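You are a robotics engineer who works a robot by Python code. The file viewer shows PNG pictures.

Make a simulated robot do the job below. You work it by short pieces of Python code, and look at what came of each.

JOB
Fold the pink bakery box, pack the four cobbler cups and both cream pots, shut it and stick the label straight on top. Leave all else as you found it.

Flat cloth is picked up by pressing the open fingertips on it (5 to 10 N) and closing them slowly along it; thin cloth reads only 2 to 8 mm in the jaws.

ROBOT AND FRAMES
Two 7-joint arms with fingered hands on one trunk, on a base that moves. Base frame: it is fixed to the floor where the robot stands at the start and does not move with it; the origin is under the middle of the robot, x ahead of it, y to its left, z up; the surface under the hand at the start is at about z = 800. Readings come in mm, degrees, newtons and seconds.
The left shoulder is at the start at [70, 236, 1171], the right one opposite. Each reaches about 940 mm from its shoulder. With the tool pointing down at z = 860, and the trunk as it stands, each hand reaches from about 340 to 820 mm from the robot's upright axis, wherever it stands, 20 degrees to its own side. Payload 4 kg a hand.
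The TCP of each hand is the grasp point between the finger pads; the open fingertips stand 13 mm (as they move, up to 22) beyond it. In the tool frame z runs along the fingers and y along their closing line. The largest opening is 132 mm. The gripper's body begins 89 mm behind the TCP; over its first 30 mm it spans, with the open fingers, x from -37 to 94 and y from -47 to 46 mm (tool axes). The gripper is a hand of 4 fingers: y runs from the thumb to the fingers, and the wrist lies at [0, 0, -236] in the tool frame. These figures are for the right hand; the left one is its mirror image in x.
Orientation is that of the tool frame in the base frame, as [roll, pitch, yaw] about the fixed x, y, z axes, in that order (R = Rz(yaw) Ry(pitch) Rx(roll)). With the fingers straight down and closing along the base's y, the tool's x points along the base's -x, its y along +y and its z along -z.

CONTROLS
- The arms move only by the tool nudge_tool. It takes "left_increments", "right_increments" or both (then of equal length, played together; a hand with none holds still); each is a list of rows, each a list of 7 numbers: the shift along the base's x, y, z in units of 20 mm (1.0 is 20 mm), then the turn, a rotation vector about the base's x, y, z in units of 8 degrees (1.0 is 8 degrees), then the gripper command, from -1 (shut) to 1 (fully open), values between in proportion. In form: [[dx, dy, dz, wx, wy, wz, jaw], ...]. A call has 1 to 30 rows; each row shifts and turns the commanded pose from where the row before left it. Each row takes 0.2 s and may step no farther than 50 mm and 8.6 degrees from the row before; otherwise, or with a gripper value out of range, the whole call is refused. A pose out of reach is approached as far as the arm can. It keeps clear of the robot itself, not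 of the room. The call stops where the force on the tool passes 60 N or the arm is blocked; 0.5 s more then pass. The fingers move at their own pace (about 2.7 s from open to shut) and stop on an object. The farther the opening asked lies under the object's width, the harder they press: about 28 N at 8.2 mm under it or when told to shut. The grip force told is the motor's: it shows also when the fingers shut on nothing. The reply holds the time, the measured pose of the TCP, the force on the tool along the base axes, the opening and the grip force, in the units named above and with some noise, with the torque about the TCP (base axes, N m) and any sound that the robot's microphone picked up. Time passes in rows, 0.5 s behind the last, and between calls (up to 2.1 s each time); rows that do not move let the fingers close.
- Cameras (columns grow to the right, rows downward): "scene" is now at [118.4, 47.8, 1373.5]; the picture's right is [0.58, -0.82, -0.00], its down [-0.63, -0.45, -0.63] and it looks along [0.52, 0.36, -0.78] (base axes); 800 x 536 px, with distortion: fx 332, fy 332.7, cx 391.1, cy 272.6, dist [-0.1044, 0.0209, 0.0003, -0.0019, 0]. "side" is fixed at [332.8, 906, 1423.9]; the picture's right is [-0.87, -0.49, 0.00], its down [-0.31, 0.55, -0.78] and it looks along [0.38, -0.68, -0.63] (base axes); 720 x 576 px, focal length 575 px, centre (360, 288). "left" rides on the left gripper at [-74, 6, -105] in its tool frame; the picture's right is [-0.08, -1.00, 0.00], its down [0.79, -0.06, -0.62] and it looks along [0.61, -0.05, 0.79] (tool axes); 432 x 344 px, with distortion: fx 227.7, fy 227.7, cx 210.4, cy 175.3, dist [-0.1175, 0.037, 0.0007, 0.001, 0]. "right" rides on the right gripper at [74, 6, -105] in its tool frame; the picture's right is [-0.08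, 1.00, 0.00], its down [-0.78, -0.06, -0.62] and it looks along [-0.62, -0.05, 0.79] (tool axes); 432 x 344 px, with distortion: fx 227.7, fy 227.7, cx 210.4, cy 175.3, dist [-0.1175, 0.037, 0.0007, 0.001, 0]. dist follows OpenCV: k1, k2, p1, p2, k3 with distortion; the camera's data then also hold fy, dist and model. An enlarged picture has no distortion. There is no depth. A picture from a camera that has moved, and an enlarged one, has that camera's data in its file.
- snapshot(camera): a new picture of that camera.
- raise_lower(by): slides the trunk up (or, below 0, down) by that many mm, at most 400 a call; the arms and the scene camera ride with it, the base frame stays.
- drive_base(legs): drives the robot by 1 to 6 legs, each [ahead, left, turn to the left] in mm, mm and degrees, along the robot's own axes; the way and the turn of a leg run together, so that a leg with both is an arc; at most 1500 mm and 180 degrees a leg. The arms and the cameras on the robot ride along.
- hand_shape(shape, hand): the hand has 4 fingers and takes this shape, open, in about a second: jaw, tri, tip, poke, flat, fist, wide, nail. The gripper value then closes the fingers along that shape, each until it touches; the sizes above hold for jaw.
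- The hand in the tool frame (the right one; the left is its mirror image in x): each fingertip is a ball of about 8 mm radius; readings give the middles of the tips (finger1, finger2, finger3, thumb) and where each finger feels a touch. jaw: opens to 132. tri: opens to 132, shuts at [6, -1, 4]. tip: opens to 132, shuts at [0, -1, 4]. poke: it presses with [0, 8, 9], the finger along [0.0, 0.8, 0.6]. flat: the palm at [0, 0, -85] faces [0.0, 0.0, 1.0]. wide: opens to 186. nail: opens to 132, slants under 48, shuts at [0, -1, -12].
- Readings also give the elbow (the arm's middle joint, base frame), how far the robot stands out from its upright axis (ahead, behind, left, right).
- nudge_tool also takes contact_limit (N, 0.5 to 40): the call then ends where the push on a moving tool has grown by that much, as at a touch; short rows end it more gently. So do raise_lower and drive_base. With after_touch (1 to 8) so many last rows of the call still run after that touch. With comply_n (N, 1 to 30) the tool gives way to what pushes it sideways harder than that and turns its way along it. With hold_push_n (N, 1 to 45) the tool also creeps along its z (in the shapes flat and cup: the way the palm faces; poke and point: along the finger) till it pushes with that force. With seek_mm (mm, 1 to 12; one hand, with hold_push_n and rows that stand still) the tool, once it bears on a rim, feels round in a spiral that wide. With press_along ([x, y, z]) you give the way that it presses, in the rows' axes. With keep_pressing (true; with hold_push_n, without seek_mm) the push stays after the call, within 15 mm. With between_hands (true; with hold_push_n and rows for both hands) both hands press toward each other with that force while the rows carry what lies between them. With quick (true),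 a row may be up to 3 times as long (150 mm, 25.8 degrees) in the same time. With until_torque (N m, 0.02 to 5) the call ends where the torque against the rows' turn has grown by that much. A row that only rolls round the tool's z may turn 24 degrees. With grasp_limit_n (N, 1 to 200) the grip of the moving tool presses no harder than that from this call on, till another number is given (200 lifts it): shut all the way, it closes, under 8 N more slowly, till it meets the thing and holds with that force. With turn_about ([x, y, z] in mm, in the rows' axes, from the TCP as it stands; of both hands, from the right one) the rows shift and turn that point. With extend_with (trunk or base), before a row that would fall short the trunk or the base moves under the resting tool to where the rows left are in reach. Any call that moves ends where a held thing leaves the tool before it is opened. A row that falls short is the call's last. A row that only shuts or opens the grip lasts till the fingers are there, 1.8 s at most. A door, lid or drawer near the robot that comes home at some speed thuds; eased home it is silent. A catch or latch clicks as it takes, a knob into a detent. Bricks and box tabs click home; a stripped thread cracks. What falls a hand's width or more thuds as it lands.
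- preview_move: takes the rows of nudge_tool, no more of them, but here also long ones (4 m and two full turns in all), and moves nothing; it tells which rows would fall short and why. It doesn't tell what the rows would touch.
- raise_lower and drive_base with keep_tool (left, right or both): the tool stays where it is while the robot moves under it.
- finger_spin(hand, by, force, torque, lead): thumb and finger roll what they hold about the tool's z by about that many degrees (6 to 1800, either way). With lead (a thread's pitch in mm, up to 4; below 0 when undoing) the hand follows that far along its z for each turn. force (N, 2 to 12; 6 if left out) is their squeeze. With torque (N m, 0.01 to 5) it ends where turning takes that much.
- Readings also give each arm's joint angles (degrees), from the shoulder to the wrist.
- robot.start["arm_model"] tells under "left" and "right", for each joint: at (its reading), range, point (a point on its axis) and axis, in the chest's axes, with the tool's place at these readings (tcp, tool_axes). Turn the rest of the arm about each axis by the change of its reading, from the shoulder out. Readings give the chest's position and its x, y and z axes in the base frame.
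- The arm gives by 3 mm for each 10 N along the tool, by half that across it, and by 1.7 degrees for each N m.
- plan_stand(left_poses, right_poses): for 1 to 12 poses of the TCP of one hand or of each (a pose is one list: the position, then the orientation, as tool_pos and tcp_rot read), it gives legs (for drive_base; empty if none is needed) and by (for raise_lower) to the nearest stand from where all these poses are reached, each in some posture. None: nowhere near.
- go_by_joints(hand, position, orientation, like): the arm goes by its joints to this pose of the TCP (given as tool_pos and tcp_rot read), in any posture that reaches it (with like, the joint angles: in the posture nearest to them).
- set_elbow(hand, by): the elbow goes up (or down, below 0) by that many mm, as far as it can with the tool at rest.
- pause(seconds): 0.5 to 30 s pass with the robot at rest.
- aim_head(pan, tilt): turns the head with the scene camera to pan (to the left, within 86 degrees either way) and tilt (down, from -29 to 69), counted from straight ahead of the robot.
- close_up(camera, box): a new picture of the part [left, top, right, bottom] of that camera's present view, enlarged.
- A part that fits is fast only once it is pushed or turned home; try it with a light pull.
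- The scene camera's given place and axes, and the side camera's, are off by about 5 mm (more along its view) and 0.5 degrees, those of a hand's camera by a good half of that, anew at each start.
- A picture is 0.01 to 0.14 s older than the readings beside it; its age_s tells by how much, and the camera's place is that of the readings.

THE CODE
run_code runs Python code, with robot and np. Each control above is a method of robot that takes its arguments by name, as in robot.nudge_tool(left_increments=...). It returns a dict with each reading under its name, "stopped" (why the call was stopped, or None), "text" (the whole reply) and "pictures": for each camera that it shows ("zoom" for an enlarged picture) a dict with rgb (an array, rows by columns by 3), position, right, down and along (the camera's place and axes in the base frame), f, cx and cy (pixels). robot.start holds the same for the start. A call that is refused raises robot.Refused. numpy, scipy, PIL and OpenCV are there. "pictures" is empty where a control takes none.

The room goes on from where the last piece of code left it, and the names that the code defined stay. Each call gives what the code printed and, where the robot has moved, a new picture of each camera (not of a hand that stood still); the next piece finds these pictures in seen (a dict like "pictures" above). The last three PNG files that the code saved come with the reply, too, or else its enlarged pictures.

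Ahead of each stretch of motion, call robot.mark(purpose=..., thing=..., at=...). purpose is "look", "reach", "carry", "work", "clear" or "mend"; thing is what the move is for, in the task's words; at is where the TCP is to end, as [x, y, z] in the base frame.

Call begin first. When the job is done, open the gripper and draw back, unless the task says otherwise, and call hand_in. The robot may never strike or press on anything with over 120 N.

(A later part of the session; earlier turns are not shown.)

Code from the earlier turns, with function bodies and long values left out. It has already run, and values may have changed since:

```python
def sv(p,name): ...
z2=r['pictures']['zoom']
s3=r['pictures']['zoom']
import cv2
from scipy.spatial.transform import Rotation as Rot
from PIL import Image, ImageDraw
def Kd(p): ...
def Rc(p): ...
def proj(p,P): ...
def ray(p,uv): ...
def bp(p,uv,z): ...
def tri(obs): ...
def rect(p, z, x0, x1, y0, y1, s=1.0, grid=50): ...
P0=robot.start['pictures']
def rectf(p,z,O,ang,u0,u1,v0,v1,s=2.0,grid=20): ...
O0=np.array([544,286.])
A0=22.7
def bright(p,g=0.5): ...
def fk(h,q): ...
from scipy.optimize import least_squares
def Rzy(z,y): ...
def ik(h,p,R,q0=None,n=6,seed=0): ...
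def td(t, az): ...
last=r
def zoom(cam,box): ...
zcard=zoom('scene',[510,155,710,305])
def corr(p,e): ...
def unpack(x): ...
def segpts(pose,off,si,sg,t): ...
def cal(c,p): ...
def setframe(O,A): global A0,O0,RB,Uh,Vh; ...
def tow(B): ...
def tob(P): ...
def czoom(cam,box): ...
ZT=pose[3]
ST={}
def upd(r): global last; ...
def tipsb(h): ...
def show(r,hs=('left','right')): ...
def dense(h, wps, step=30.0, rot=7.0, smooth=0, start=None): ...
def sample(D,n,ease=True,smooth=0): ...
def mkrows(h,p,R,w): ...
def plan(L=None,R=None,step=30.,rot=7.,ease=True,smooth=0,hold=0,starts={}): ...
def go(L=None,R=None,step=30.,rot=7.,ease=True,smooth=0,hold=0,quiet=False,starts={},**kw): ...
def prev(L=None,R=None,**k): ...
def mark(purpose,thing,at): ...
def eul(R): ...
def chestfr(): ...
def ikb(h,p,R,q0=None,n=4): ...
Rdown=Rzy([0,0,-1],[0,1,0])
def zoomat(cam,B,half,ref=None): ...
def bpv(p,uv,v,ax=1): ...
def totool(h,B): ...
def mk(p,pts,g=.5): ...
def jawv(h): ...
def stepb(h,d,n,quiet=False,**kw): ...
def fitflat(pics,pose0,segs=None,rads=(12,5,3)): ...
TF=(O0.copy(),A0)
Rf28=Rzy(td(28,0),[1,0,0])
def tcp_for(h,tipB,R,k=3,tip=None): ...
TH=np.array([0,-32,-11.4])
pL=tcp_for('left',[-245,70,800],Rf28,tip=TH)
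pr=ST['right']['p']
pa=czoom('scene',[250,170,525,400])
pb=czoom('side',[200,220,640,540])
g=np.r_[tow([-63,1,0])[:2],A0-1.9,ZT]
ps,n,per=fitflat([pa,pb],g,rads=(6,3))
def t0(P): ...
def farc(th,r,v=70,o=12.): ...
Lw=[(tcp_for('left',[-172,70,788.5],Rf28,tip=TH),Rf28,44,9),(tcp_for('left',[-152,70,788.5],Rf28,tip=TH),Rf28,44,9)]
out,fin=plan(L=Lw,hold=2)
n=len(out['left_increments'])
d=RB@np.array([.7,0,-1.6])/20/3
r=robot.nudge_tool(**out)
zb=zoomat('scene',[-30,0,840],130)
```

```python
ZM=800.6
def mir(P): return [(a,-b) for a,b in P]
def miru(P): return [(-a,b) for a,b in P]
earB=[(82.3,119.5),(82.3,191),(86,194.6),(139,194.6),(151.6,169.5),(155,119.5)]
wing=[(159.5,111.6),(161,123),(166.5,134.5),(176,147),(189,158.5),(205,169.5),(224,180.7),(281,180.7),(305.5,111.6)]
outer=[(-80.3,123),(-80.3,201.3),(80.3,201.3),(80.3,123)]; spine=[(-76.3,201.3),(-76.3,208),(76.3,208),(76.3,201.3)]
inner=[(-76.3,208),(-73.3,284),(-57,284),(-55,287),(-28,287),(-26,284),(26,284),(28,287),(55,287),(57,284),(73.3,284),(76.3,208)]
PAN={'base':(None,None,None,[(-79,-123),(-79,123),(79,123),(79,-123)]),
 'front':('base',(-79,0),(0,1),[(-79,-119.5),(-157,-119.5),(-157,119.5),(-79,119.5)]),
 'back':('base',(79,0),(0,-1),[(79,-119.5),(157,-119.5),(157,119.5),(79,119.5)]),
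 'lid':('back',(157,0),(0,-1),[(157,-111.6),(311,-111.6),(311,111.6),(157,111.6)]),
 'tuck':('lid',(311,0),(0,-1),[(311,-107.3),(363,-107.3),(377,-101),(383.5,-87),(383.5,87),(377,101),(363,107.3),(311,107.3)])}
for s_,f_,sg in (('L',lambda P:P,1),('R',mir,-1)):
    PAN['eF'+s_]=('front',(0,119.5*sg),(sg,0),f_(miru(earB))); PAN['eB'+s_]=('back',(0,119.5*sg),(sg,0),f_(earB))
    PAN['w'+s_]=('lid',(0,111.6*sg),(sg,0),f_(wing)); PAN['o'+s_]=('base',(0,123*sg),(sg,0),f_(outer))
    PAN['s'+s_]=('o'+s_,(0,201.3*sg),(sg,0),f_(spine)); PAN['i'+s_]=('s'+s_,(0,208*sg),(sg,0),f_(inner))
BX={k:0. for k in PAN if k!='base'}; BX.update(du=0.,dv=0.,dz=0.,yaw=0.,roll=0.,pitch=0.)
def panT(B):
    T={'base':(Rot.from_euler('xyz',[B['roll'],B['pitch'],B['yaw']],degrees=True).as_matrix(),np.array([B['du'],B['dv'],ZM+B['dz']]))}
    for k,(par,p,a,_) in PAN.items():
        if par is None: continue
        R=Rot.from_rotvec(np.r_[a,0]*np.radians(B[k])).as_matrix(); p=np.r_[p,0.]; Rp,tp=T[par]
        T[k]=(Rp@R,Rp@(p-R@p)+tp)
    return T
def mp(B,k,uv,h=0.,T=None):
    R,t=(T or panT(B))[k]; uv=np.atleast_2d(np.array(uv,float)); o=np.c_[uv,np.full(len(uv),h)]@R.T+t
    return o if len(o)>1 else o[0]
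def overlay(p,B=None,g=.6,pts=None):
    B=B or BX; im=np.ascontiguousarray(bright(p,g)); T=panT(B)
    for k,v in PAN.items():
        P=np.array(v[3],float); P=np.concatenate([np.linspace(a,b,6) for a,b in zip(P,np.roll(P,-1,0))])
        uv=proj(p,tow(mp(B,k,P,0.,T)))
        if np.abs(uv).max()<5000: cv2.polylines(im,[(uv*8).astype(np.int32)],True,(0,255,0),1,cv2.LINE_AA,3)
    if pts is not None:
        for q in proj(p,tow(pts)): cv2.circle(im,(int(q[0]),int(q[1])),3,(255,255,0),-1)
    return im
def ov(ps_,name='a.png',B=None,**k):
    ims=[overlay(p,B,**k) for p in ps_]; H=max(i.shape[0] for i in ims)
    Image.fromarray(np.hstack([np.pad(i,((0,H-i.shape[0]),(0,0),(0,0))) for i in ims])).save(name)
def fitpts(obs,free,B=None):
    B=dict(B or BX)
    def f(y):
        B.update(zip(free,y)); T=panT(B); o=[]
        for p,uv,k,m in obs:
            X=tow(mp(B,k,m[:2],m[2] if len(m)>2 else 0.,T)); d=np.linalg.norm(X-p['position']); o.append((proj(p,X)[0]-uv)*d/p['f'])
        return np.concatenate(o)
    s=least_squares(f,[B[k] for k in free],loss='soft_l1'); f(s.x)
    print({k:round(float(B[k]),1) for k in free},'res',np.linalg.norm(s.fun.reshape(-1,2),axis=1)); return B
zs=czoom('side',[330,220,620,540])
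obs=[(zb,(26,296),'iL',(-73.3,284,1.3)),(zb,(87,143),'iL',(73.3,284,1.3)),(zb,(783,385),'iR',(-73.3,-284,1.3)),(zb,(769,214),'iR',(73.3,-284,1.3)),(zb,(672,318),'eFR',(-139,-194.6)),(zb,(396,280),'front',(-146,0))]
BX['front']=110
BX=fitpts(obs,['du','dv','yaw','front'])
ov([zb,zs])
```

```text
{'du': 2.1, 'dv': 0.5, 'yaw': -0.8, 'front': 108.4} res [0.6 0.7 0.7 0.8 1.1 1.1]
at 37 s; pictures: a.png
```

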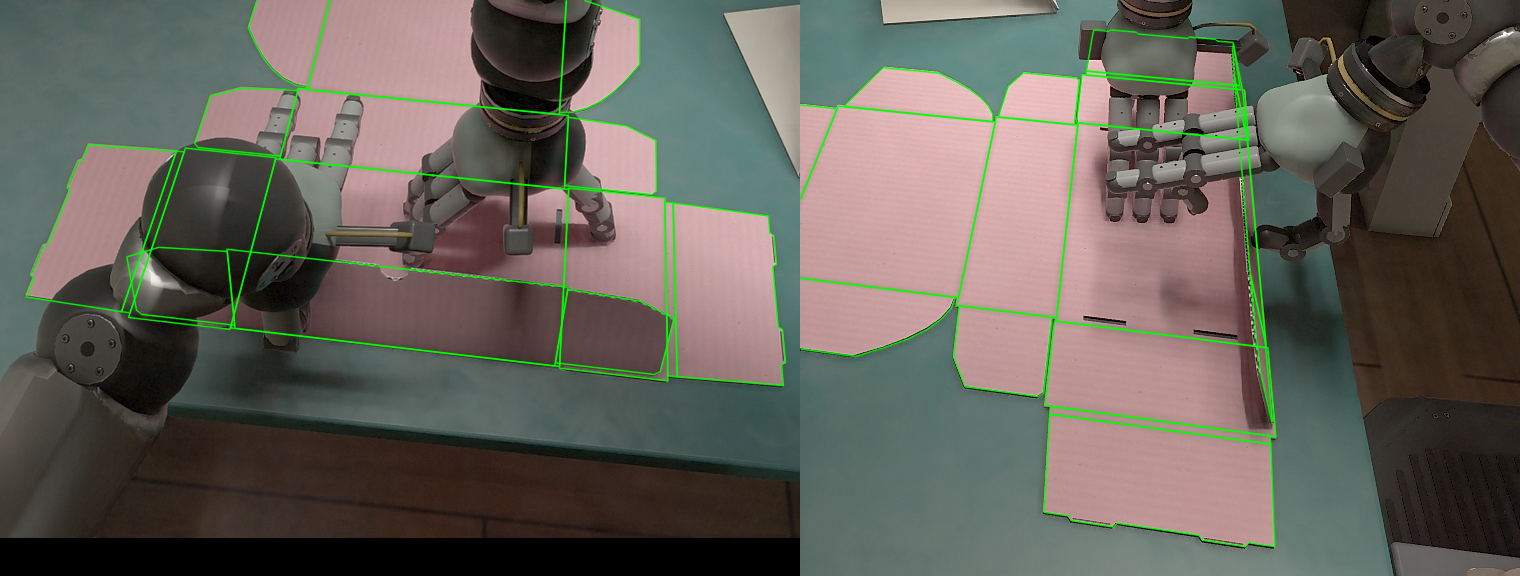

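```python
def moveframe():
    global BX
    c=tow([BX['du'],BX['dv'],0]); setframe(c[:2],A0+BX['yaw']); BX.update(du=0.,dv=0.,yaw=0.); upd(last)
moveframe()
pL=tcp_for('left',[-112,70,858],Rf28,tip=TH)
mark('clear','front wall of the box',pL)
go(L=[(pL,Rf28,44)],step=16,hold=2)
zs=czoom('side',[420,230,620,490]); zl=cal('left',robot.snapshot(camera='left')['pictures']['left']); zb=zoomat('scene',[-30,0,840],130)
sv(zs,'a.png'); sv(zb,'b.png')
```

```text
left: p[-77.5  69.5 862.5] z[ 47.   1. -88.] y[88. -0. 47.] F[-1.4  0.5  0.3] T[-13.  -6. -10.] w47.0 gf0.0 q[ -6.  16. -25. 132. -12. -94.  39.]
    tips [[6.8, 46.0, 919.4], [-56.1, 69.0, 886.2], [5.9, 92.6, 920.0], [-111.2, 69.4, 857.2]]
  t 38.8 stopped: None ['left_mean force: [-0.85, -0.72, -0.33]', 'left_touch: [-, -, -, [0.1, -22.6, -10.0]]', 'right_mean force: [1.65, 1.4, 13.61]', 'right_touch: [[23.1, 73.5, 11.1], [0.8, 74.3, 11.3], [-22.6, 73.9, 11.0], [-0.2, -76.0, 11.7]]', "left joints allow a turn about the tool's z of: [210.0, -160.0]"]
at 39 s; pictures: scene, left, side, a.png, b.png
```

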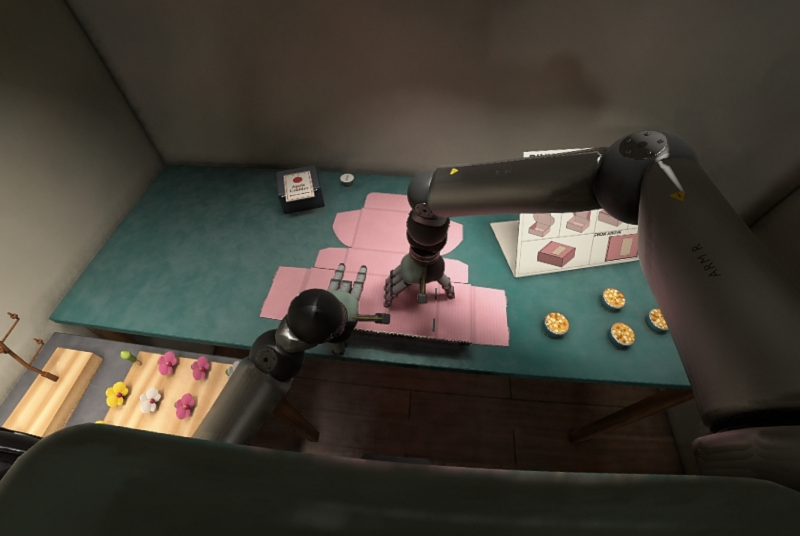

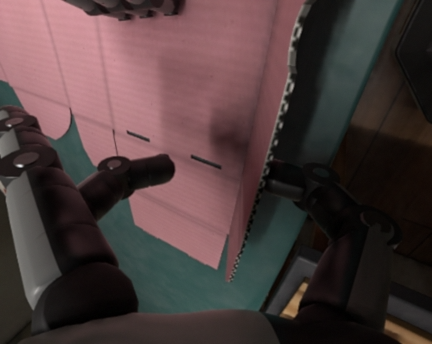

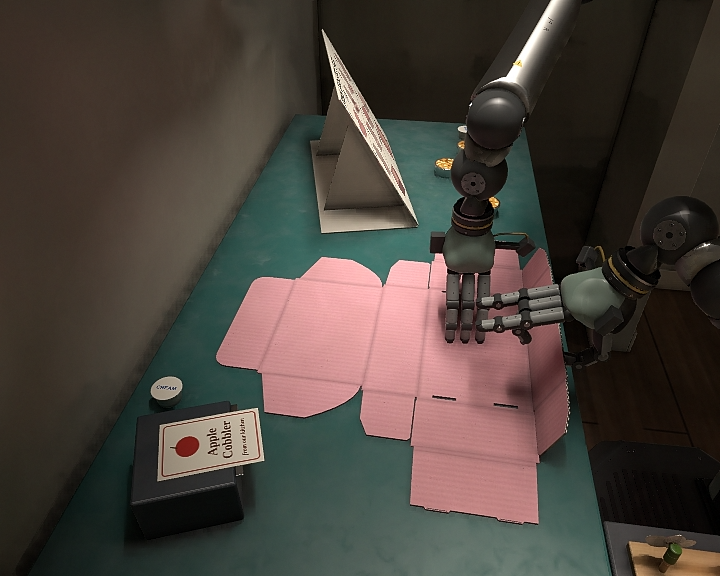

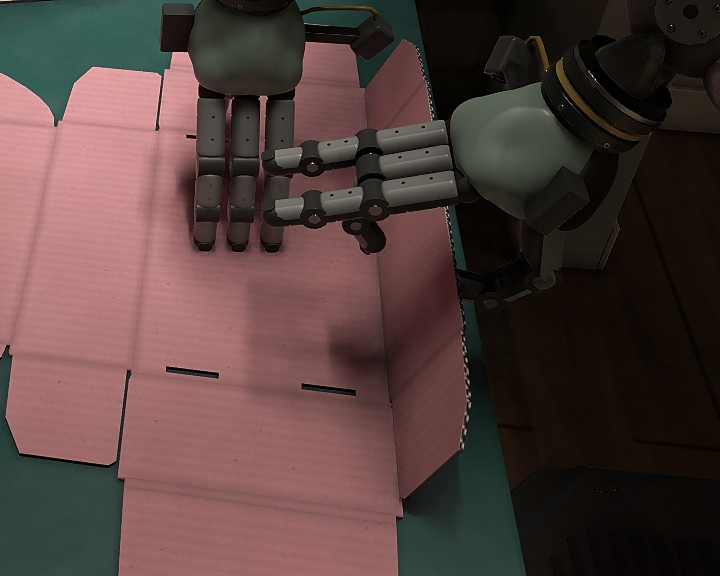

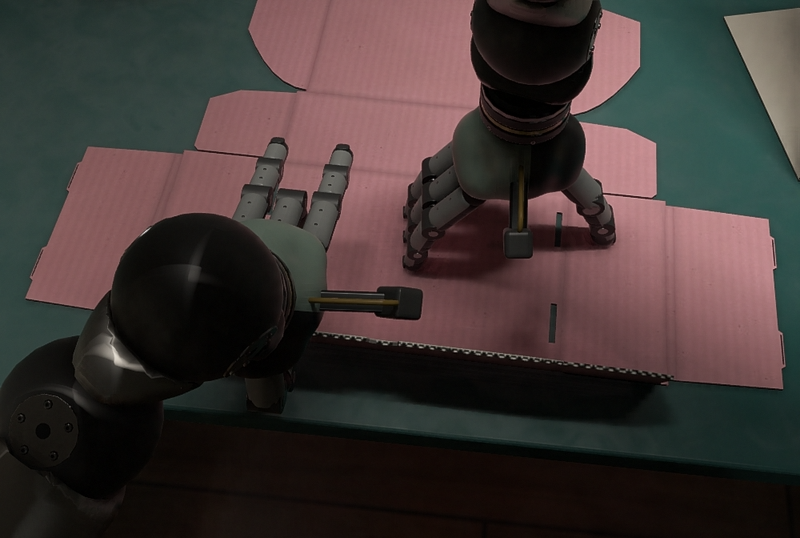

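```python
BX=fitpts([(zs,(462,450),'eFL',(-139,194.6)),(zs,(403,499),'eFL',(-84,193)),(zs,(406,40),'eFR',(-139,-194.6)),(zs,(7,420),'eBL',(139,194.6,1.3)),(zs,(119,479),'oL',(80.3,201.3,1.3))],['front','du','yaw'])
def arcL(ths,r=58,v=70,st=12): return [(tcp_for('left',farc(t,r,v),Rf28,tip=TH),Rf28,44,st) for t in ths]
Lw=arcL([85,100,115,128,138,146])
mark('work','front wall of the box: set the crease',Lw[-1][0])
out,fin=plan(L=Lw,hold=4); n=len(out['left_increments'])
d=RB@np.array([0,0,-2.6])/20/2
out['right_increments']=[[*map(float,d),0,0,0,1.]]*2+[[0,0,0,0,0,0,1.]]*(n-2)
r=robot.nudge_tool(**out); show(r)
zs=czoom('side',[420,230,620,490]); zb=zoomat('scene',[-30,0,840],130)
sv(zs,'a.png'); sv(zb,'b.png')
```

```text
{'front': 67.1, 'du': 0.2, 'yaw': -0.2} res [ 0.1  0.7  0.6 20.2  3.1]
left: p[ -6.5  69.2 853.2] z[ 46.  -1. -89.] y[89. -0. 46.] F[-9.1  1.1  6.5] T[ 19. 196. -50.] w43.5 gf0.0 q[  1.   8. -19. 120. -11. -92.  29.]
    tips [[78.3, 45.4, 909.3], [15.3, 68.7, 876.6], [77.9, 92.0, 909.5], [-40.3, 69.2, 850.1]]
right: p[ 27.4 -74.5 814.5] z[   0.    0. -100.] y[-13.  99.   0.] F[ 3.8 -2.  17.9] T[ 254.   24. -210.] w131.8 gf0.1 q[  92.    5. -122.   78.  -59.    8.   70.]
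    tips [[-4.9, -3.3, 809.5], [17.2, -1.3, 809.6], [41.0, 1.8, 810.1], [37.2, -149.2, 810.0]]
  t 41.6 stopped: None ['left_mean force: [-8.51, -1.88, 6.19]', 'left_touch: [-, -, -, [0.1, -24.3, -4.6]]', 'right_mean force: [3.65, 0.67, 17.99]', 'right_touch: [[22.6, 74.9, 10.9], [-0.1, 73.8, 11.3], [-22.9, 73.4, 10.4], [0.4, -74.8, 11.1]]', "left joints allow a turn about the tool's z of: [170.0, -190.0]", "right joints allow a turn about the tool's z of: [120.0, -250.0]"]
at 42 s; pictures: scene, left, side, a.png, b.png
```

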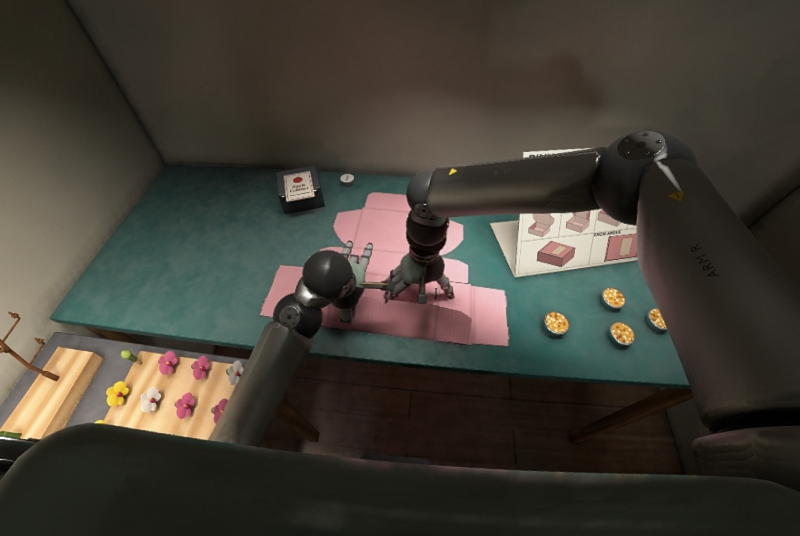

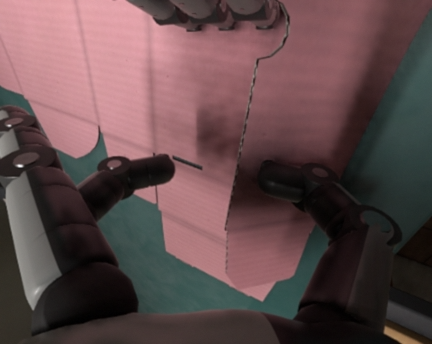

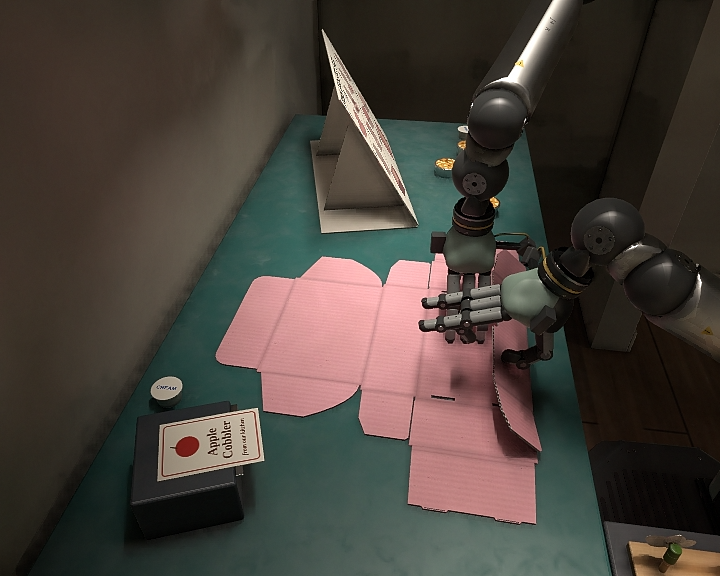

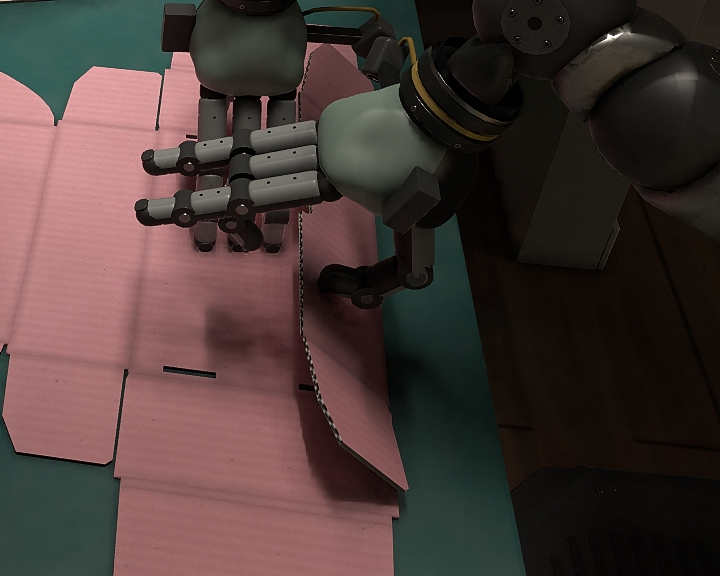

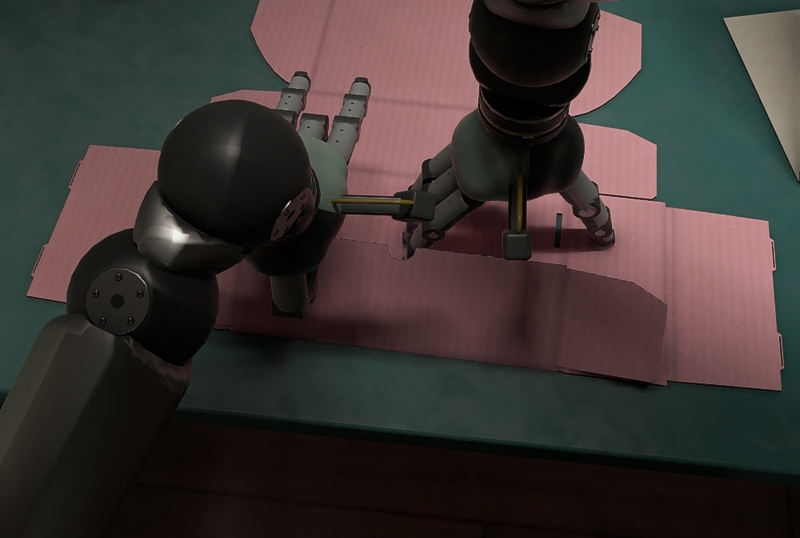

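```python
BX['front']=134
BX=fitpts([(zs,(340,444),'eFL',(-139,194.6)),(zs,(407,489),'eFL',(-84,193,-1.3)),(zs,(301,335),'front',(-157,119.5)),(zs,(114,477),'oL',(80.3,201.3,1.3)),(zb,(566,265),'front',(-157,-119.5)),(zb,(667,305),'eFR',(-139,-194.6,-1.3)),(zb,(782,390),'iR',(-73.3,-284,1.3)),(zb,(27,298),'iL',(-73.3,284,1.3))],['front','du','dv','yaw','eFL','eFR'])
moveframe()
Lw=arcL([120,100,80,66],st=16)
mark('clear','front wall of the box',Lw[-1][0])
go(L=Lw,hold=2)
zs=czoom('side',[420,230,620,490]); zb=zoomat('scene',[-30,0,840],130)
sv(zs,'a.png'); sv(zb,'b.png')
```

```text
{'front': 140.3, 'du': 0.3, 'dv': 0.4, 'yaw': -0.3, 'eFL': -8.3, 'eFR': -11.2} res [0.2 0.4 0.5 1.9 0.8 0.5 0.3 1.1]
left: p[-76.8  70.8 853.2] z[ 48.  -0. -88.] y[88.  0. 48.] F[ 0.1 -0.8  1.7] T[-13.  -6.   0.] w42.9 gf0.0 q[ -8.  16. -23. 131. -12. -91.  38.]
    tips [[7.1, 47.4, 910.7], [-55.5, 70.3, 877.0], [6.4, 94.0, 911.0], [-110.7, 70.7, 848.4]]
  t 43.6 stopped: None ['left_mean force: [0.06, 0.11, -0.04]', 'right_mean force: [2.83, 0.32, 18.59]', 'right_touch: [[22.9, 73.9, 10.5], [0.2, 75.2, 11.3], [-22.7, 73.9, 11.3], [-0.2, -76.1, 11.5]]', "left joints allow a turn about the tool's z of: [220.0, -160.0]"]
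at 44 s; pictures: scene, left, side, a.png, b.png
```

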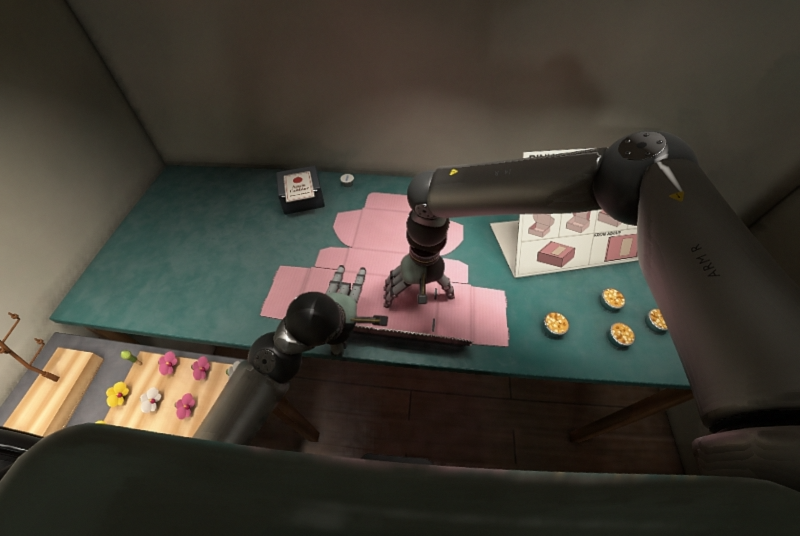

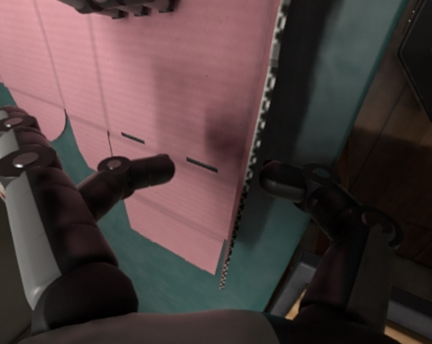

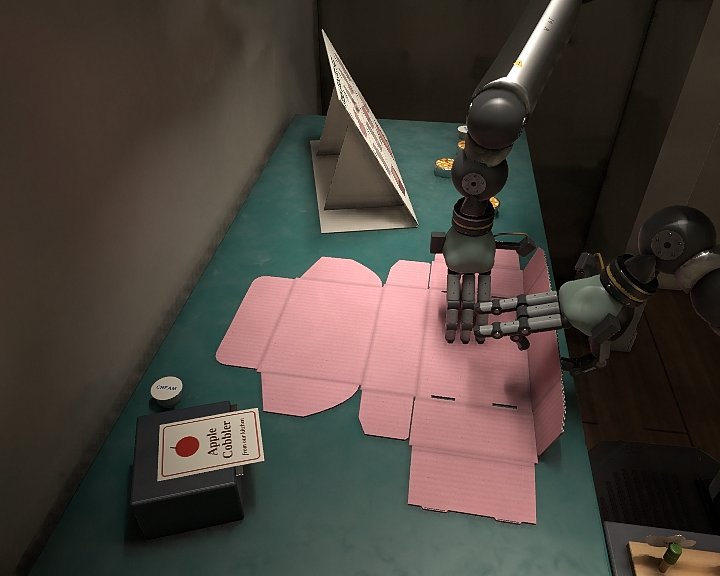

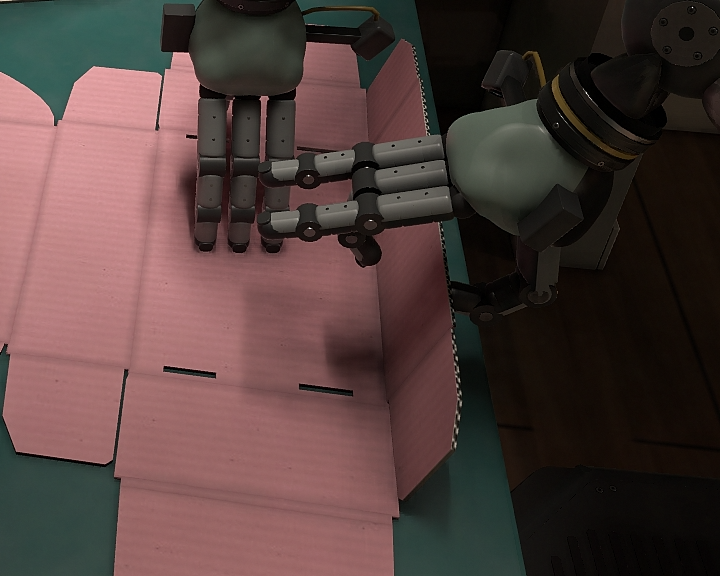

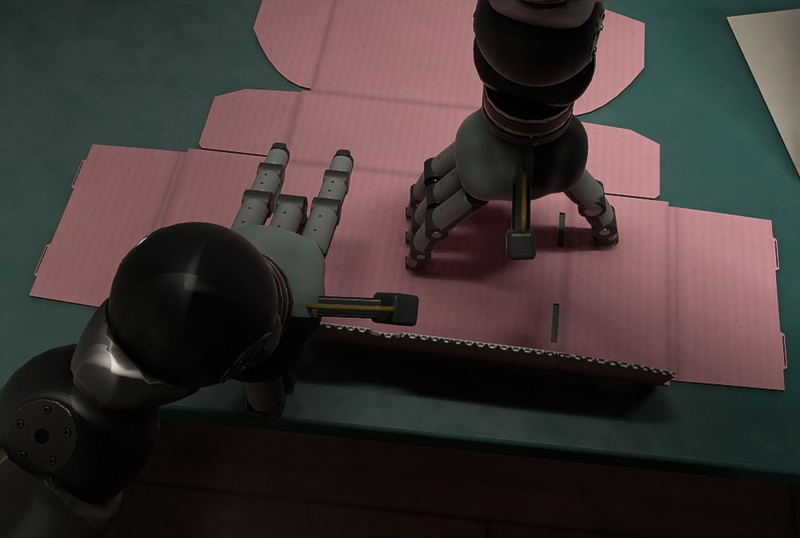

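```python
BX.update(front=73,eFL=0,eFR=0)
BX=fitpts([(zs,(454,451),'eFL',(-139,194.6)),(zs,(400,499),'eFL',(-84,193)),(zs,(404,40),'eFR',(-139,-194.6)),(zs,(114,477),'oL',(80.3,201.3,1.3)),(zb,(785,390),'iR',(-73.3,-284,1.3)),(zb,(30,296),'iL',(-73.3,284,1.3))],['front','du','dv','yaw'])
ov([zb,zs])
```

```text
{'front': 69.8, 'du': 0.4, 'dv': 0.4, 'yaw': -0.2} res [0.8 0.2 0.8 1.5 0.5 1.3]
at 44 s; pictures: a.png
```

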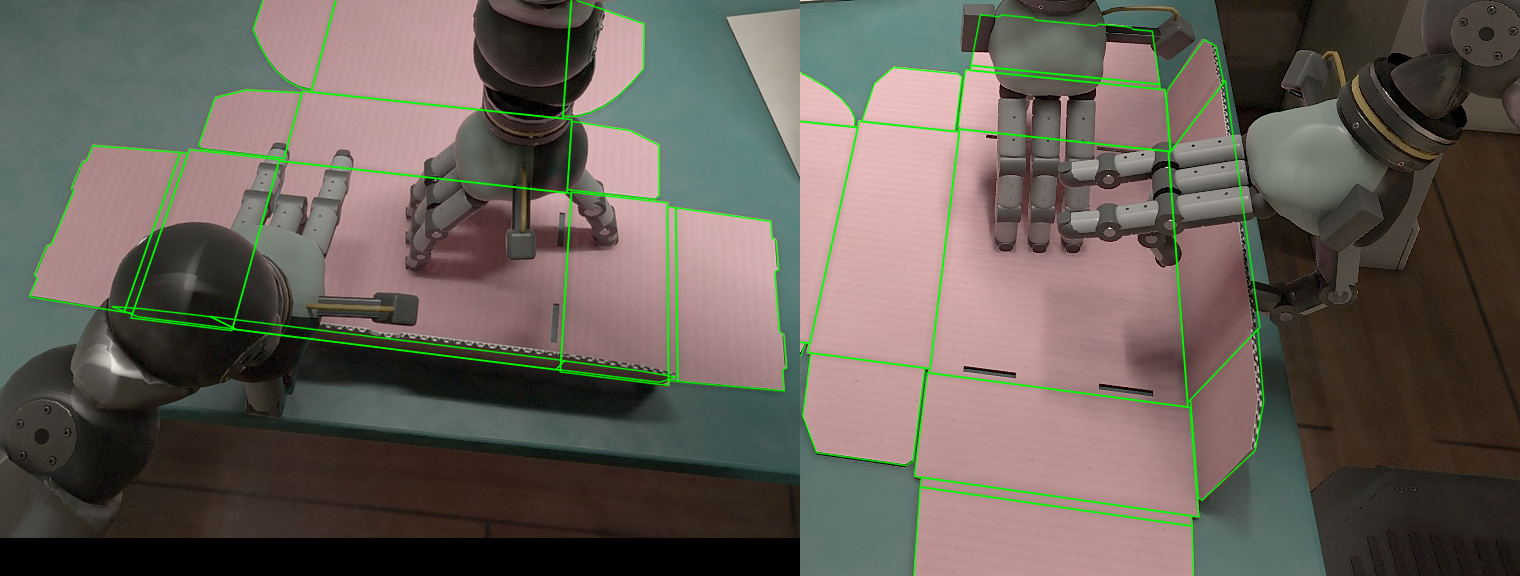

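```python
BX['front']=71; moveframe()
def unit(a): a=np.array(a,float); return a/np.linalg.norm(a)
def digit(tip,sg,da):
    # 2-D chain in the tool's y,z: MCP, PIP, DIP, tip
    M=np.array([32.*sg,-88]); T=np.array(tip[1:]); D=T-22*np.array([sg*np.sin(np.radians(da)),np.cos(np.radians(da))])
    d=np.linalg.norm(D-M); a,b=48.5,34.; d=min(d,a+b-.01); x=(a*a-b*b+d*d)/(2*d); hh=np.sqrt(max(a*a-x*x,0)); e=unit(D-M); n=np.array([e[1],-e[0]])*sg
    P=M+e*x+n*hh
    return [np.r_[tip[0],q] for q in (M,P,D,T)]
def hand_spheres(h,p,R,w=132,shape='jaw'):
    S=[];mx=1 if h=='right' else -1
    if shape=='nail': dg=[([-23,101,-10.5],1,43),([23,101,-10.5],1,43),([0,w/2+8,-11],1,-65),([0,-w/2-10,-11.4],-1,-72)]
    else:
        z=5 if w<=132 else 5-(w-132)/54*17; da=np.interp(w,[0,132,186],[-25,12,42])
        dg=[([x_,w/2+8,z],1,da) for x_ in (-23,23,0)]+[([0,-w/2-10,z-1],-1,da)]
    for k,(tip,sg,da) in enumerate(dg):
        J=digit(tip,sg,da); nm='th' if sg<0 else 'f%+d'%tip[0]
        for i,(a,b) in enumerate(zip(J[:-1],J[1:])):
            for t in np.linspace(0,1,5)[1:]: S.append((*(a+t*(b-a)),[11,10.5-t,9.5-1.5*t][i]+(1.5 if sg<0 else 0),nm+'ptd'[i]))
    for z in (-112,-135):
        for x_ in (-13,13):
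            for y_ in (-21,21): S.append((x_,y_,z,26,'palm'))
    S+=[(-44*mx,0,-125,14,'palm'),(-44*mx,0,-145,14,'palm'),(0,0,-175,36,'wrist'),(0,0,-205,38,'wrist'),(0,0,-236,47,'wrist'),(80*mx,6,-112,16,'cam'),(58*mx,6,-122,8,'cam')]
    C=np.array([s[:3] for s in S])@R.T+p
    return C,np.array([s[3] for s in S]),[s[4] for s in S]
def pandist(B,k,C,T=None):
    R,t=(T or panT(B))[k]; L=(C-t)@R; poly=np.float32(PAN[k][3])
    d=np.array([max(0,-cv2.pointPolygonTest(poly,(float(a),float(b)),True)) for a,b in L[:,:2]])
    return np.hypot(d,L[:,2])-1.35, L
def clear(h,p,R,w=132,shape='jaw',B=None,lim=8,extra=True):
    B=B or BX; C,r,nm=hand_spheres(h,np.array(p,float),R,w,shape); T=panT(B); out=[]
    for k in PAN:
        d,L=pandist(B,k,C,T); d=d-r; i=d.argmin()
        if d[i]<lim: out.append(f"{k}:{nm[i]} {d[i]:.0f}{'i' if L[i,2]>0 else 'o'}")
    d=C[:,2]-r-799.3; i=d.argmin()
    if d[i]<lim: out.append(f'table:{nm[i]} {d[i]:.0f}')
    if extra:
        for n_,Pts in OBST().items():
            D=np.linalg.norm(C[:,None]-Pts[None],axis=2)-r[:,None]; i=D.min(1).argmin()
            if D.min()<30: out.append(f'{n_}:{nm[i]} {D.min():.0f}')
    return out
# fixed things, in world coordinates
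lab=np.array([tri([(cal('scene',z2),a),(cal('side',s3),b)])[0] for a,b in [((205,9),(178,197)),((146,14),(170,367)),((134,78),(495,305)),((213,72),(475,145))]])
print('label',tob(lab))
cardw=np.array([bp(cal('scene',zcard),(54,519),800),bp(cal('scene',zcard),(579,449),800),tri([(cal('scene',zcard),(712,31)),(cal('side',P0['side']),(323,30))])[0],tri([(cal('scene',zcard),(95,93)),(cal('side',P0['side']),(340,100))])[0]])
print('card',tob(cardw))
def quad(Q,n=14):
    s=np.linspace(0,1,n); return np.array([(1-a)*((1-b)*Q[0]+b*Q[1])+a*((1-b)*Q[3]+b*Q[2]) for a in s for b in s])
def OBST(): return {'label':tob(quad(lab)),'card':tob(quad(cardw,30))}
print('robot',tob(np.r_[last['robot x, y, heading'][:2],0]),'table edge',t0([-197,70,800]),t0([-200,-110,800]))
Rp=Rzy([0,0,-1],[-1,0,0])
def rx(a): return Rot.from_euler('x',a,degrees=True).as_matrix()
def ry(a): return Rot.from_euler('y',a,degrees=True).as_matrix()
def rz(a): return Rot.from_euler('z',a,degrees=True).as_matrix()
for n_,p,R in [('pinch',[-79,-20,845],Rp),('rolled',[-79,-40,912],rx(15)@Rp),('hold',[-55,-20,815],Rp)]:
    print(n_,ikb('right',p,R,q0=ST['right']['q'],n=1))
def Lor(beta,rho,yaw=0):  # hand from the left, beta below level, rolled by rho about v, yawed
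    return rz(yaw)@ry(-rho)@Rzy([0,-np.cos(np.radians(beta)),-np.sin(np.radians(beta))],[1,0,0])
THJ=lambda w: np.array([0,-w/2-10,4.])
def barc(th,r=58,v=103,o=11.5):
    t=np.radians(th); return np.array([79+r*np.cos(t)+o*np.sin(t),v,ZM+r*np.sin(t)-o*np.cos(t)])
q=ST['left']['q']
for th,be,rho,yw,w in [(24,20,12,5,110),(40,14,20,3,110),(60,8,32,0,110),(90,4,50,0,110),(115,4,60,0,110),(140,6,65,0,110)]:
    R=Lor(be,rho,yw); p=barc(th)-R@THJ(w); B=dict(BX,back=th,lid=min(-3,97-th)); e,q=ikb('left',p,R,q0=q,n=3)
    print(th,p,round(e,1),q.round(0),clear('left',p,R,w,B=B))
```

```text
label [[367.8 277.4 874.9]
 [346.  339.7 868.1]
 [234.1 301.7 873. ]
 [264.3 231.1 872.3]]
card [[ 118.7 -315.3  800. ]
 [ 237.6 -719.6  800. ]
 [ 378.  -671.2 1062.8]
 [ 259.  -269.4 1062.7]]
robot [-518.6  -83.5    0. ] table edge [-140.2   59.1  800. ] [-132.8 -120.8  800. ]
pinch (np.float64(0.002086007372548208), array([  94.7,    0.4, -116.8,   94.8,  -63.1,    2.7,    7. ]))
rolled (np.float64(0.0007589991401690716), array([  96.8,   20. , -108.8,  111.1,  -57.5,   -0.6,    3.1]))
hold (np.float64(0.0022787055177728036), array([  89.4,    0.2, -116.2,   86.7,  -63.9,    0.9,   -0. ]))
24 [199.4 112.3 828.5] 22.2 [ 59.   6.  76.  10.   0. -86. -42.] ['back:tht -7o', 'lid:f-23d -2o', 'eBL:tht -12o', 'wL:f-23t -11o', 'table:thd 5', 'label:palm 27']
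40 [191.3 110.1 852.2] 21.7 [ 59.   7.  81.  10.   0. -91. -51.] ['back:tht -4o', 'eBL:tht -13i', 'wL:f-23p -11o']
60 [172.8 107.  880. ] 19.2 [ 59.   7.  85.  10.   0. -99. -63.] ['back:thd -2o', 'eBL:thp -9o']
90 [132.1 107.  908.6] 0.0 [ 60.  25. -92.  24.  -3.  90.  96.] ['back:thd -0o', 'eBL:thp -5o']
115 [ 97.2 107.  914.5] 0.0 [ 59.  36. -87.  45. -23.  80.  68.] ['back:thd 0o', 'eBL:thp -4o']
140 [ 69.1 107.  905.8] 0.0 [ 54.  42. -78.  54. -34.  72.  54.] ['back:thd 1o', 'eBL:thp -3o']
at 44 s; pictures: none, as the robot has not moved
```

```python
DU=-40.
from scipy.optimize import minimize
def pen(h,p,R,w,B,marg,shape='jaw'):
    C,r,nm=hand_spheres(h,p,R,w,shape); T=panT(B); c=0; nm=np.array(nm)
    for k,(m,wt) in marg.items():
        if k=='table': d=C[:,2]-r-799.3
        else:
            d,L=pandist(B,k,C,T); d=np.where((L[:,2]>0)&(d+1.35-np.abs(L[:,2])<1e-6)&(nm!='cam')&(nm!='wrist')&(nm!='palm'),-d,d)-r
        if k=='back': d=d[nm!='thd']
        c+=wt*np.sum(np.maximum(0,m-d)**2)
    return c
q=[60,25,-92,24,-3,90,96]; xprev=np.array([20,10,5.]); LA=[]
for th in [22,35,50,65,80,95,110,125,140]:
    B=dict(BX,back=th,lid=min(-3,97-th),du=DU,eBL=-max(0,th-125)*.7)
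    w=120
    def f(x):
        R=Lor(*x); p=barc(th)+[DU,0,0]-R@THJ(w)
        return pen('left',p,R,w,B,{'table':(8,1),'back':(2,.3),'lid':(5,.3),'eBL':(2,.1),'wL':(6,.2),'oL':(8,1),'iL':(8,1)})+.02*np.sum((x-xprev)**2)+.05*(x[2]-3)**2+.02*(x[0]-18)**2
    s=minimize(f,xprev,method='Powell',options=dict(maxiter=6,xtol=.3)); xprev=s.x
    R=Lor(*s.x); p=barc(th)+[DU,0,0]-R@THJ(w); e,q=ikb('left',p,R,q0=q,n=1); LA.append((th,*s.x))
    print(th,s.x,p,round(e,1),q.round(0),clear('left',p,R,w,B=B))
```

```text
22 [16.1  8.2  2.7] [166.  110.  822.8] 20.1 [  59.   17. -103.   10.    0.   82.  138.] ['back:tht -5o', 'lid:f-23d 3o', 'eBL:tht -12i', 'wL:f-23p -12i', 'table:palm 2']
35 [ 9.3 14.2 -7.9] [160.7  97.6 842.3] 42.2 [  60.   16. -103.   10.    0.   89.  131.] ['back:thd -1o', 'lid:thd 8o', 'eBL:thp -4o', 'wL:palm 2o', 'table:palm 6', 'label:wrist 11']
50 [ 5.3 12.2 -4.7] [153.5 101.4 852.7] 36.6 [ 59.  17. -98.  10.   0.  91. 134.] ['back:thd 1o', 'eBL:thp 1o', 'table:palm 8', 'label:wrist 27']
65 [ 7.5  9.6 -2.9] [143.  103.4 860.5] 21.4 [ 59.  17. -99.  10.   0.  92. 137.] ['back:thd 1o', 'eBL:thp 1o']
80 [11.3  7.5 -1.3] [129.8 105.3 865.6] 3.4 [  60.   17. -101.   10.   -0.   93.  139.] ['back:thd 1o', 'eBL:thp 1o']
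95 [14.6  7.   1.3] [114.7 108.4 868.9] 0.0 [ 65.  29. -97.  34. -33.  77. 112.] ['back:thd 1o', 'eBL:thd 2o']
110 [-117.7   89.4    2.6] [ 34.3 101.3 929. ] 179.0 [  86.    9. -147.   44.   38.  115.   55.] ['back:thd 1o']
125 [-120.7   83.6    2.9] [ 26.5 101.5 923.9] 192.4 [  86.    9. -147.   46.   37.  115.   53.] ['back:thd 1o']
140 [-129.    83.6    3. ] [ 13.  101.1 915.9] 206.8 [  86.    8. -147.   48.   42.  115.   56.] ['back:thd 1o']
at 44 s; pictures: none, as the robot has not moved
```

```python
def back_pose(th,lidabs,beta,delta,w,du=0.,yaw=0.,v=97,rr=13.):
    B=dict(BX,back=th,lid=lidabs-th,du=du)
    tl=np.radians(lidabs); t=np.radians(th); root=np.array([79+du+78*np.cos(t),v,ZM+78*np.sin(t)])
    d=np.array([np.cos(tl),0,np.sin(tl)]); n=np.array([np.sin(tl),0,-np.cos(tl)])
    tip=root+rr*d+(11.35+14.6*np.tan(np.radians(beta))*.9)*n
    R=ry(-(lidabs-delta))@rz(yaw)@Rzy([0,-np.cos(np.radians(beta)),-np.sin(np.radians(beta))],[1,0,0])
    return tip-R@THJ(w),R,B
def wingfit(p,R,w,B):
    C,r,nm=hand_spheres('left',p,R,w); m=np.array([n not in('cam','wrist') for n in nm])
    for a in range(0,80,3):
        B2=dict(B,wL=a); d,L=pandist(B2,'wL',C[m]); ins=(d+1.35-np.abs(L[:,2])<1e-6)&(L[:,2]>0)
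        if (d-r[m]).min()>-1 and not ins.any(): break
    return B2
q=[60,25,-92,24,-3,90,96]
for th,la,be,de in [(24,22,27,13),(40,38,26,14),(60,59,24,14),(80,80,20,15),(100,97,18,18),(120,98,18,18),(140,98,18,18)]:
    p,R,B=back_pose(th,la,be,de,120,DU); B=wingfit(p,R,120,B); e,q=ikb('left',p,R,q0=q,n=1)
    print(th,p,round(e,1),q.round(0),'wing',B['wL'],clear('left',p,R,120,B=B))
```

```text
24 [197.9 100.6 833.2] 19.5 [  65.   14. -113.   10.    0.   76.  142.] wing 78 ['lid:tht -2o', 'tuck:f-23t 5o', 'wL:tht -2o', 'label:palm 26']
40 [183.2 100.6 874.8] 0.0 [  70.   28. -109.   36.   -1.   65.  127.] wing 78 ['lid:tht -2o', 'tuck:f-23t 8o', 'wL:tht -2o']
60 [147.8 100.7 921.1] 0.0 [ 60.  44. -80.  62. -26.  49.  88.] wing 78 ['lid:tht -2o', 'wL:tht -2o']
80 [ 99.  100.8 951.4] 0.0 [ 45.  50. -61.  76. -29.  46.  66.] wing 27 ['lid:tht -1o', 'wL:tht -1o']
100 [ 51.5 100.8 961.2] 0.0 [ 33.  54. -50.  85. -28.  47.  51.] wing 18 ['lid:tht -0o', 'wL:thp -1o']
120 [ 24.6 100.8 952.3] 0.0 [ 27.  56. -47.  89. -27.  46.  50.] wing 18 ['lid:tht -0o', 'wL:thp -1o']
140 [  3.8 100.8 934.9] 0.0 [ 23.  57. -45.  91. -26.  46.  48.] wing 18 ['lid:tht -0o', 'wL:thp -1o']
at 44 s; pictures: none, as the robot has not moved
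```

```python
CV=55.
def rolled(a,du,pitch=0.):
    c=np.array([0,-287,799.3]); o=c+rx(a)@(np.array([0,0,ZM])-c)
    B=dict(BX,roll=a,du=du,dv=o[1],dz=o[2]-ZM,pitch=pitch)
    return B,(lambda P: c+rx(a)@(np.array(P,float)-c)+[du,0,0])
def Lpose(tip,beta,rho,yaw,w=120):
    R=ry(-rho)@rz(yaw)@Rzy([0,-np.cos(np.radians(beta)),-np.sin(np.radians(beta))],[1,0,0]); return np.array(tip,float)-R@THJ(w),R
LWAIT=Lpose([102,272,824],28,9,25); LMID=Lpose([112,190,822],26,8,18); LIN=Lpose([128,97,819],26,8,8)
B16,f16=rolled(17,DU,3.5); B5,_=rolled(5,-25,1)
print('wait flat',clear('left',*LWAIT,120,lim=25)); print('wait 5',clear('left',*LWAIT,120,B=B5,lim=25))
for n_,P_ in (('wait',LWAIT),('mid',LMID),('in',LIN)): print(n_,P_[0],clear('left',*P_,120,B=B16,lim=20),ikb('left',*P_,q0=[65,20,-110,20,0,70,140],n=1))
for n_,p,R in [('pinch',[-79,CV,845],Rp),('rolled',f16([-79,CV,845]),rx(17)@Rp),('hold',[-55+DU,CV,815],Rp)]:
    print(n_,p,ikb('right',p,R,q0=ST['right']['q'],n=1))
pl=ST['left']['p']
Lw=[(pl+[-5,0,55],Rf28,44),([-30,215,960],Lpose([0,0,0],45,10,45)[1],44),(LWAIT[0]+[-20,10,70],LWAIT[1],44)]
prev(L=Lw+[(*LWAIT,44),(*LMID,44),(*LIN,44)],step=45,rot=8.5)
Rw=[(ST['right']['p']+[0,0,60],rz(15)@Rdown,120),([-30,-20,915],rz(55)@Rdown,90),([-92,CV,905],Rp,60),([-88,CV,845],Rp,50)]
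prev(R=Rw+[(f16([-79,CV,845]),rx(17)@Rp,50)],step=45,rot=8.5)
```

```text
wait flat ['table:f+23d 15', 'label:f-23d 13']
wait 5 ['table:f+23d 15', 'label:f-23d 13']
wait [162.9 304.8 835.5] ['table:f+23d 15', 'label:f-23d 13'] (np.float64(0.02992994084804189), array([ 59.5,  34.7, -96.5,  17. ,  -6.8,  73.9, 137. ]))
mid [176.6 215.1 832.8] ['table:f+23d 12', 'label:f+0p 15'] (np.float64(0.02233591742420286), array([ 61.4,  28.4, -99.3,  18.4,  -9.1,  72.8, 135.3]))
in [195.9 110.3 830.3] ['wL:cam 15i', 'table:f+23d 10'] (np.float64(7.888997053234252), array([  62.6,   15.6, -107.9,   10.2,   -0. ,   74.7,  144. ]))
pinch [-79, 55.0, 845] (np.float64(0.003987598806666308), array([  92.3,  -11.2, -114.6,   80.8,  -65.6,    6.2,    5.8]))
rolled [-119.    26.7  943. ] (np.float64(0.0008567941112609631), array([ 100.6,   10.7, -106.6,  112.5,  -56.2,   -0. ,   14.5]))
hold [-95.0, 55.0, 815] (np.float64(0.0040549089724216765), array([  87.3,  -11.2, -114.2,   80.3,  -66.3,    1.3,    5.4]))
left hand would fall short: row 7, 8, 9, 10, 11, 12, 13, 15, 19, 20 (row 7: the arm would meet the robot's body; short by 12.0 mm and 5.0 degrees; the last pose is in reach with the trunk moved by -50.0 mm; with extend_with the robot looks for a place from which the rows are in reach)
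left fingertips at the last pose, as now bent (base frame): [[724.0, 483.0, 868.0], [660.0, 461.0, 838.0], [720.0, 503.0, 827.0], [605.0, 433.0, 830.0]]
right hand would fall short: row 14, 15 (row 14: the arm would meet the other arm; short by 18.0 mm and 3.0 degrees; the last pose is in reach with the trunk moved by 50.0 mm; with extend_with the robot looks for a place from which the rows are in reach)
right fingertips at the last pose, as now bent (base frame): [[307.0, 207.0, 922.0], [299.0, 228.0, 928.0], [292.0, 248.0, 936.0], [440.0, 278.0, 932.0]]
at 44 s; pictures: scene, side
```

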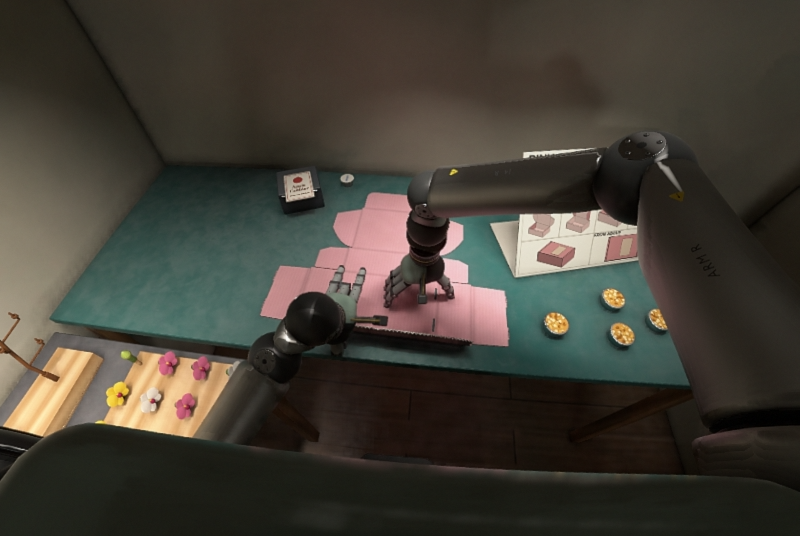

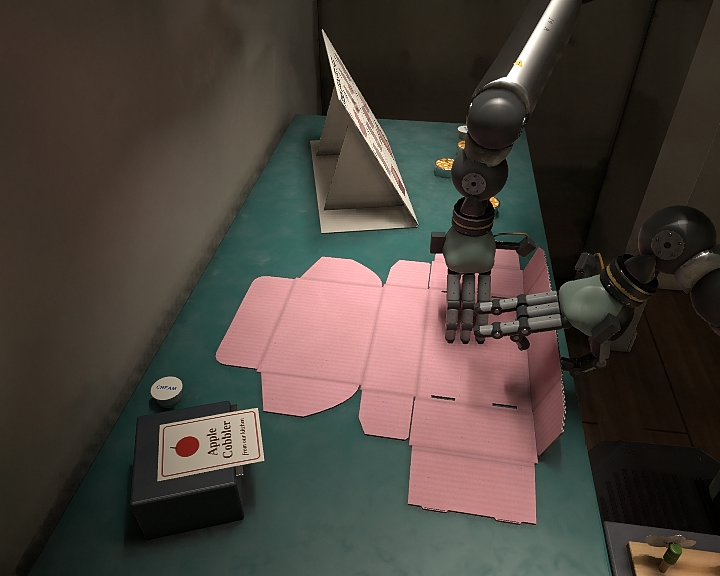

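```python
LWAIT=Lpose([92,272,824],28,9,28); LMID=Lpose([102,190,822],26,8,22)
print(clear('left',*LWAIT,132,lim=25),clear('left',*LMID,120,B=B16,lim=20))
def fkb(h,q):
    c,A=chestfr(); t,R,pts,_=fk(h,q); return tob(c+A@t),RB.T@A@R,tob(c+pts@A.T)
pl=ST['left']['p']
Pup=(pl+[-15,45,75],Rf28)
_,qa=ikb('left',*Pup,q0=ST['left']['q'],n=1)
Ppre=(LWAIT[0]+[-10,0,70],LWAIT[1]); e,qb=ikb('left',*Ppre,q0=[62,45,-95,55,-30,55,110],n=1); print(qa,e,qb)
for s in np.linspace(0,1,9):
    p,R,pts=fkb('left',qa+s*(qb-qa)); print(p.round(0),(R[:,2]*100).round(0),pts[3].round(0),clear('left',p,R,132,lim=30))
```

```text
['iL:thd 15i', 'table:thd 14', 'label:f-23d 24'] ['table:f+23d 11', 'label:f-23d 26']
[  -2.9   23.   -26.3  141.5   22.9 -104.2    9.3] 0.0004924843816626774 [ 57.   51.9 -67.1  47.  -46.7  50.8 110.2]
[-92. 115. 928.] [ 47.  -0. -88.] [-454.  277.  945.] []
[  6. 107. 922.] [ 67.   4. -74.] [-415.  297.  956.] []
[ 83.  89. 914.] [ 80.  -3. -59.] [-379.  317.  973.] []
[137.  73. 895.] [ 85. -18. -50.] [-347.  336.  996.] ['base:thd 25i', 'back:thd 15i', 'table:thd 18']
[168.  75. 866.] [ 81. -35. -47.] [-319.  354. 1023.] ['base:tht 24i', 'back:thd -10i', 'lid:thd 12o', 'eBL:tht 25i', 'table:thd -10']
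[179. 103. 841.] [ 71. -50. -49.] [-297.  372. 1053.] ['base:thp 18i', 'back:tht -10i', 'lid:thd 19o', 'eBL:tht -10i', 'wL:thd 22o', 'oL:thp 16i', 'table:thd -32']
[175. 158. 832.] [ 60. -61. -51.] [-282.  389. 1085.] ['back:thd 21o', 'eBL:tht -11o', 'oL:thp 11i', 'sL:thp 22i', 'iL:thp 26i', 'table:thd -30']
[161. 229. 852.] [ 51. -71. -49.] [-272.  405. 1119.] ['eBL:thd 7i', 'oL:thd 14i', 'sL:thd 17i', 'iL:thd 17i', 'table:thd 8', 'label:f+23d 13']
[141. 308. 905.] [ 48. -78. -40.] [-268.  419. 1152.] []
at 44 s; pictures: none, as the robot has not moved
```

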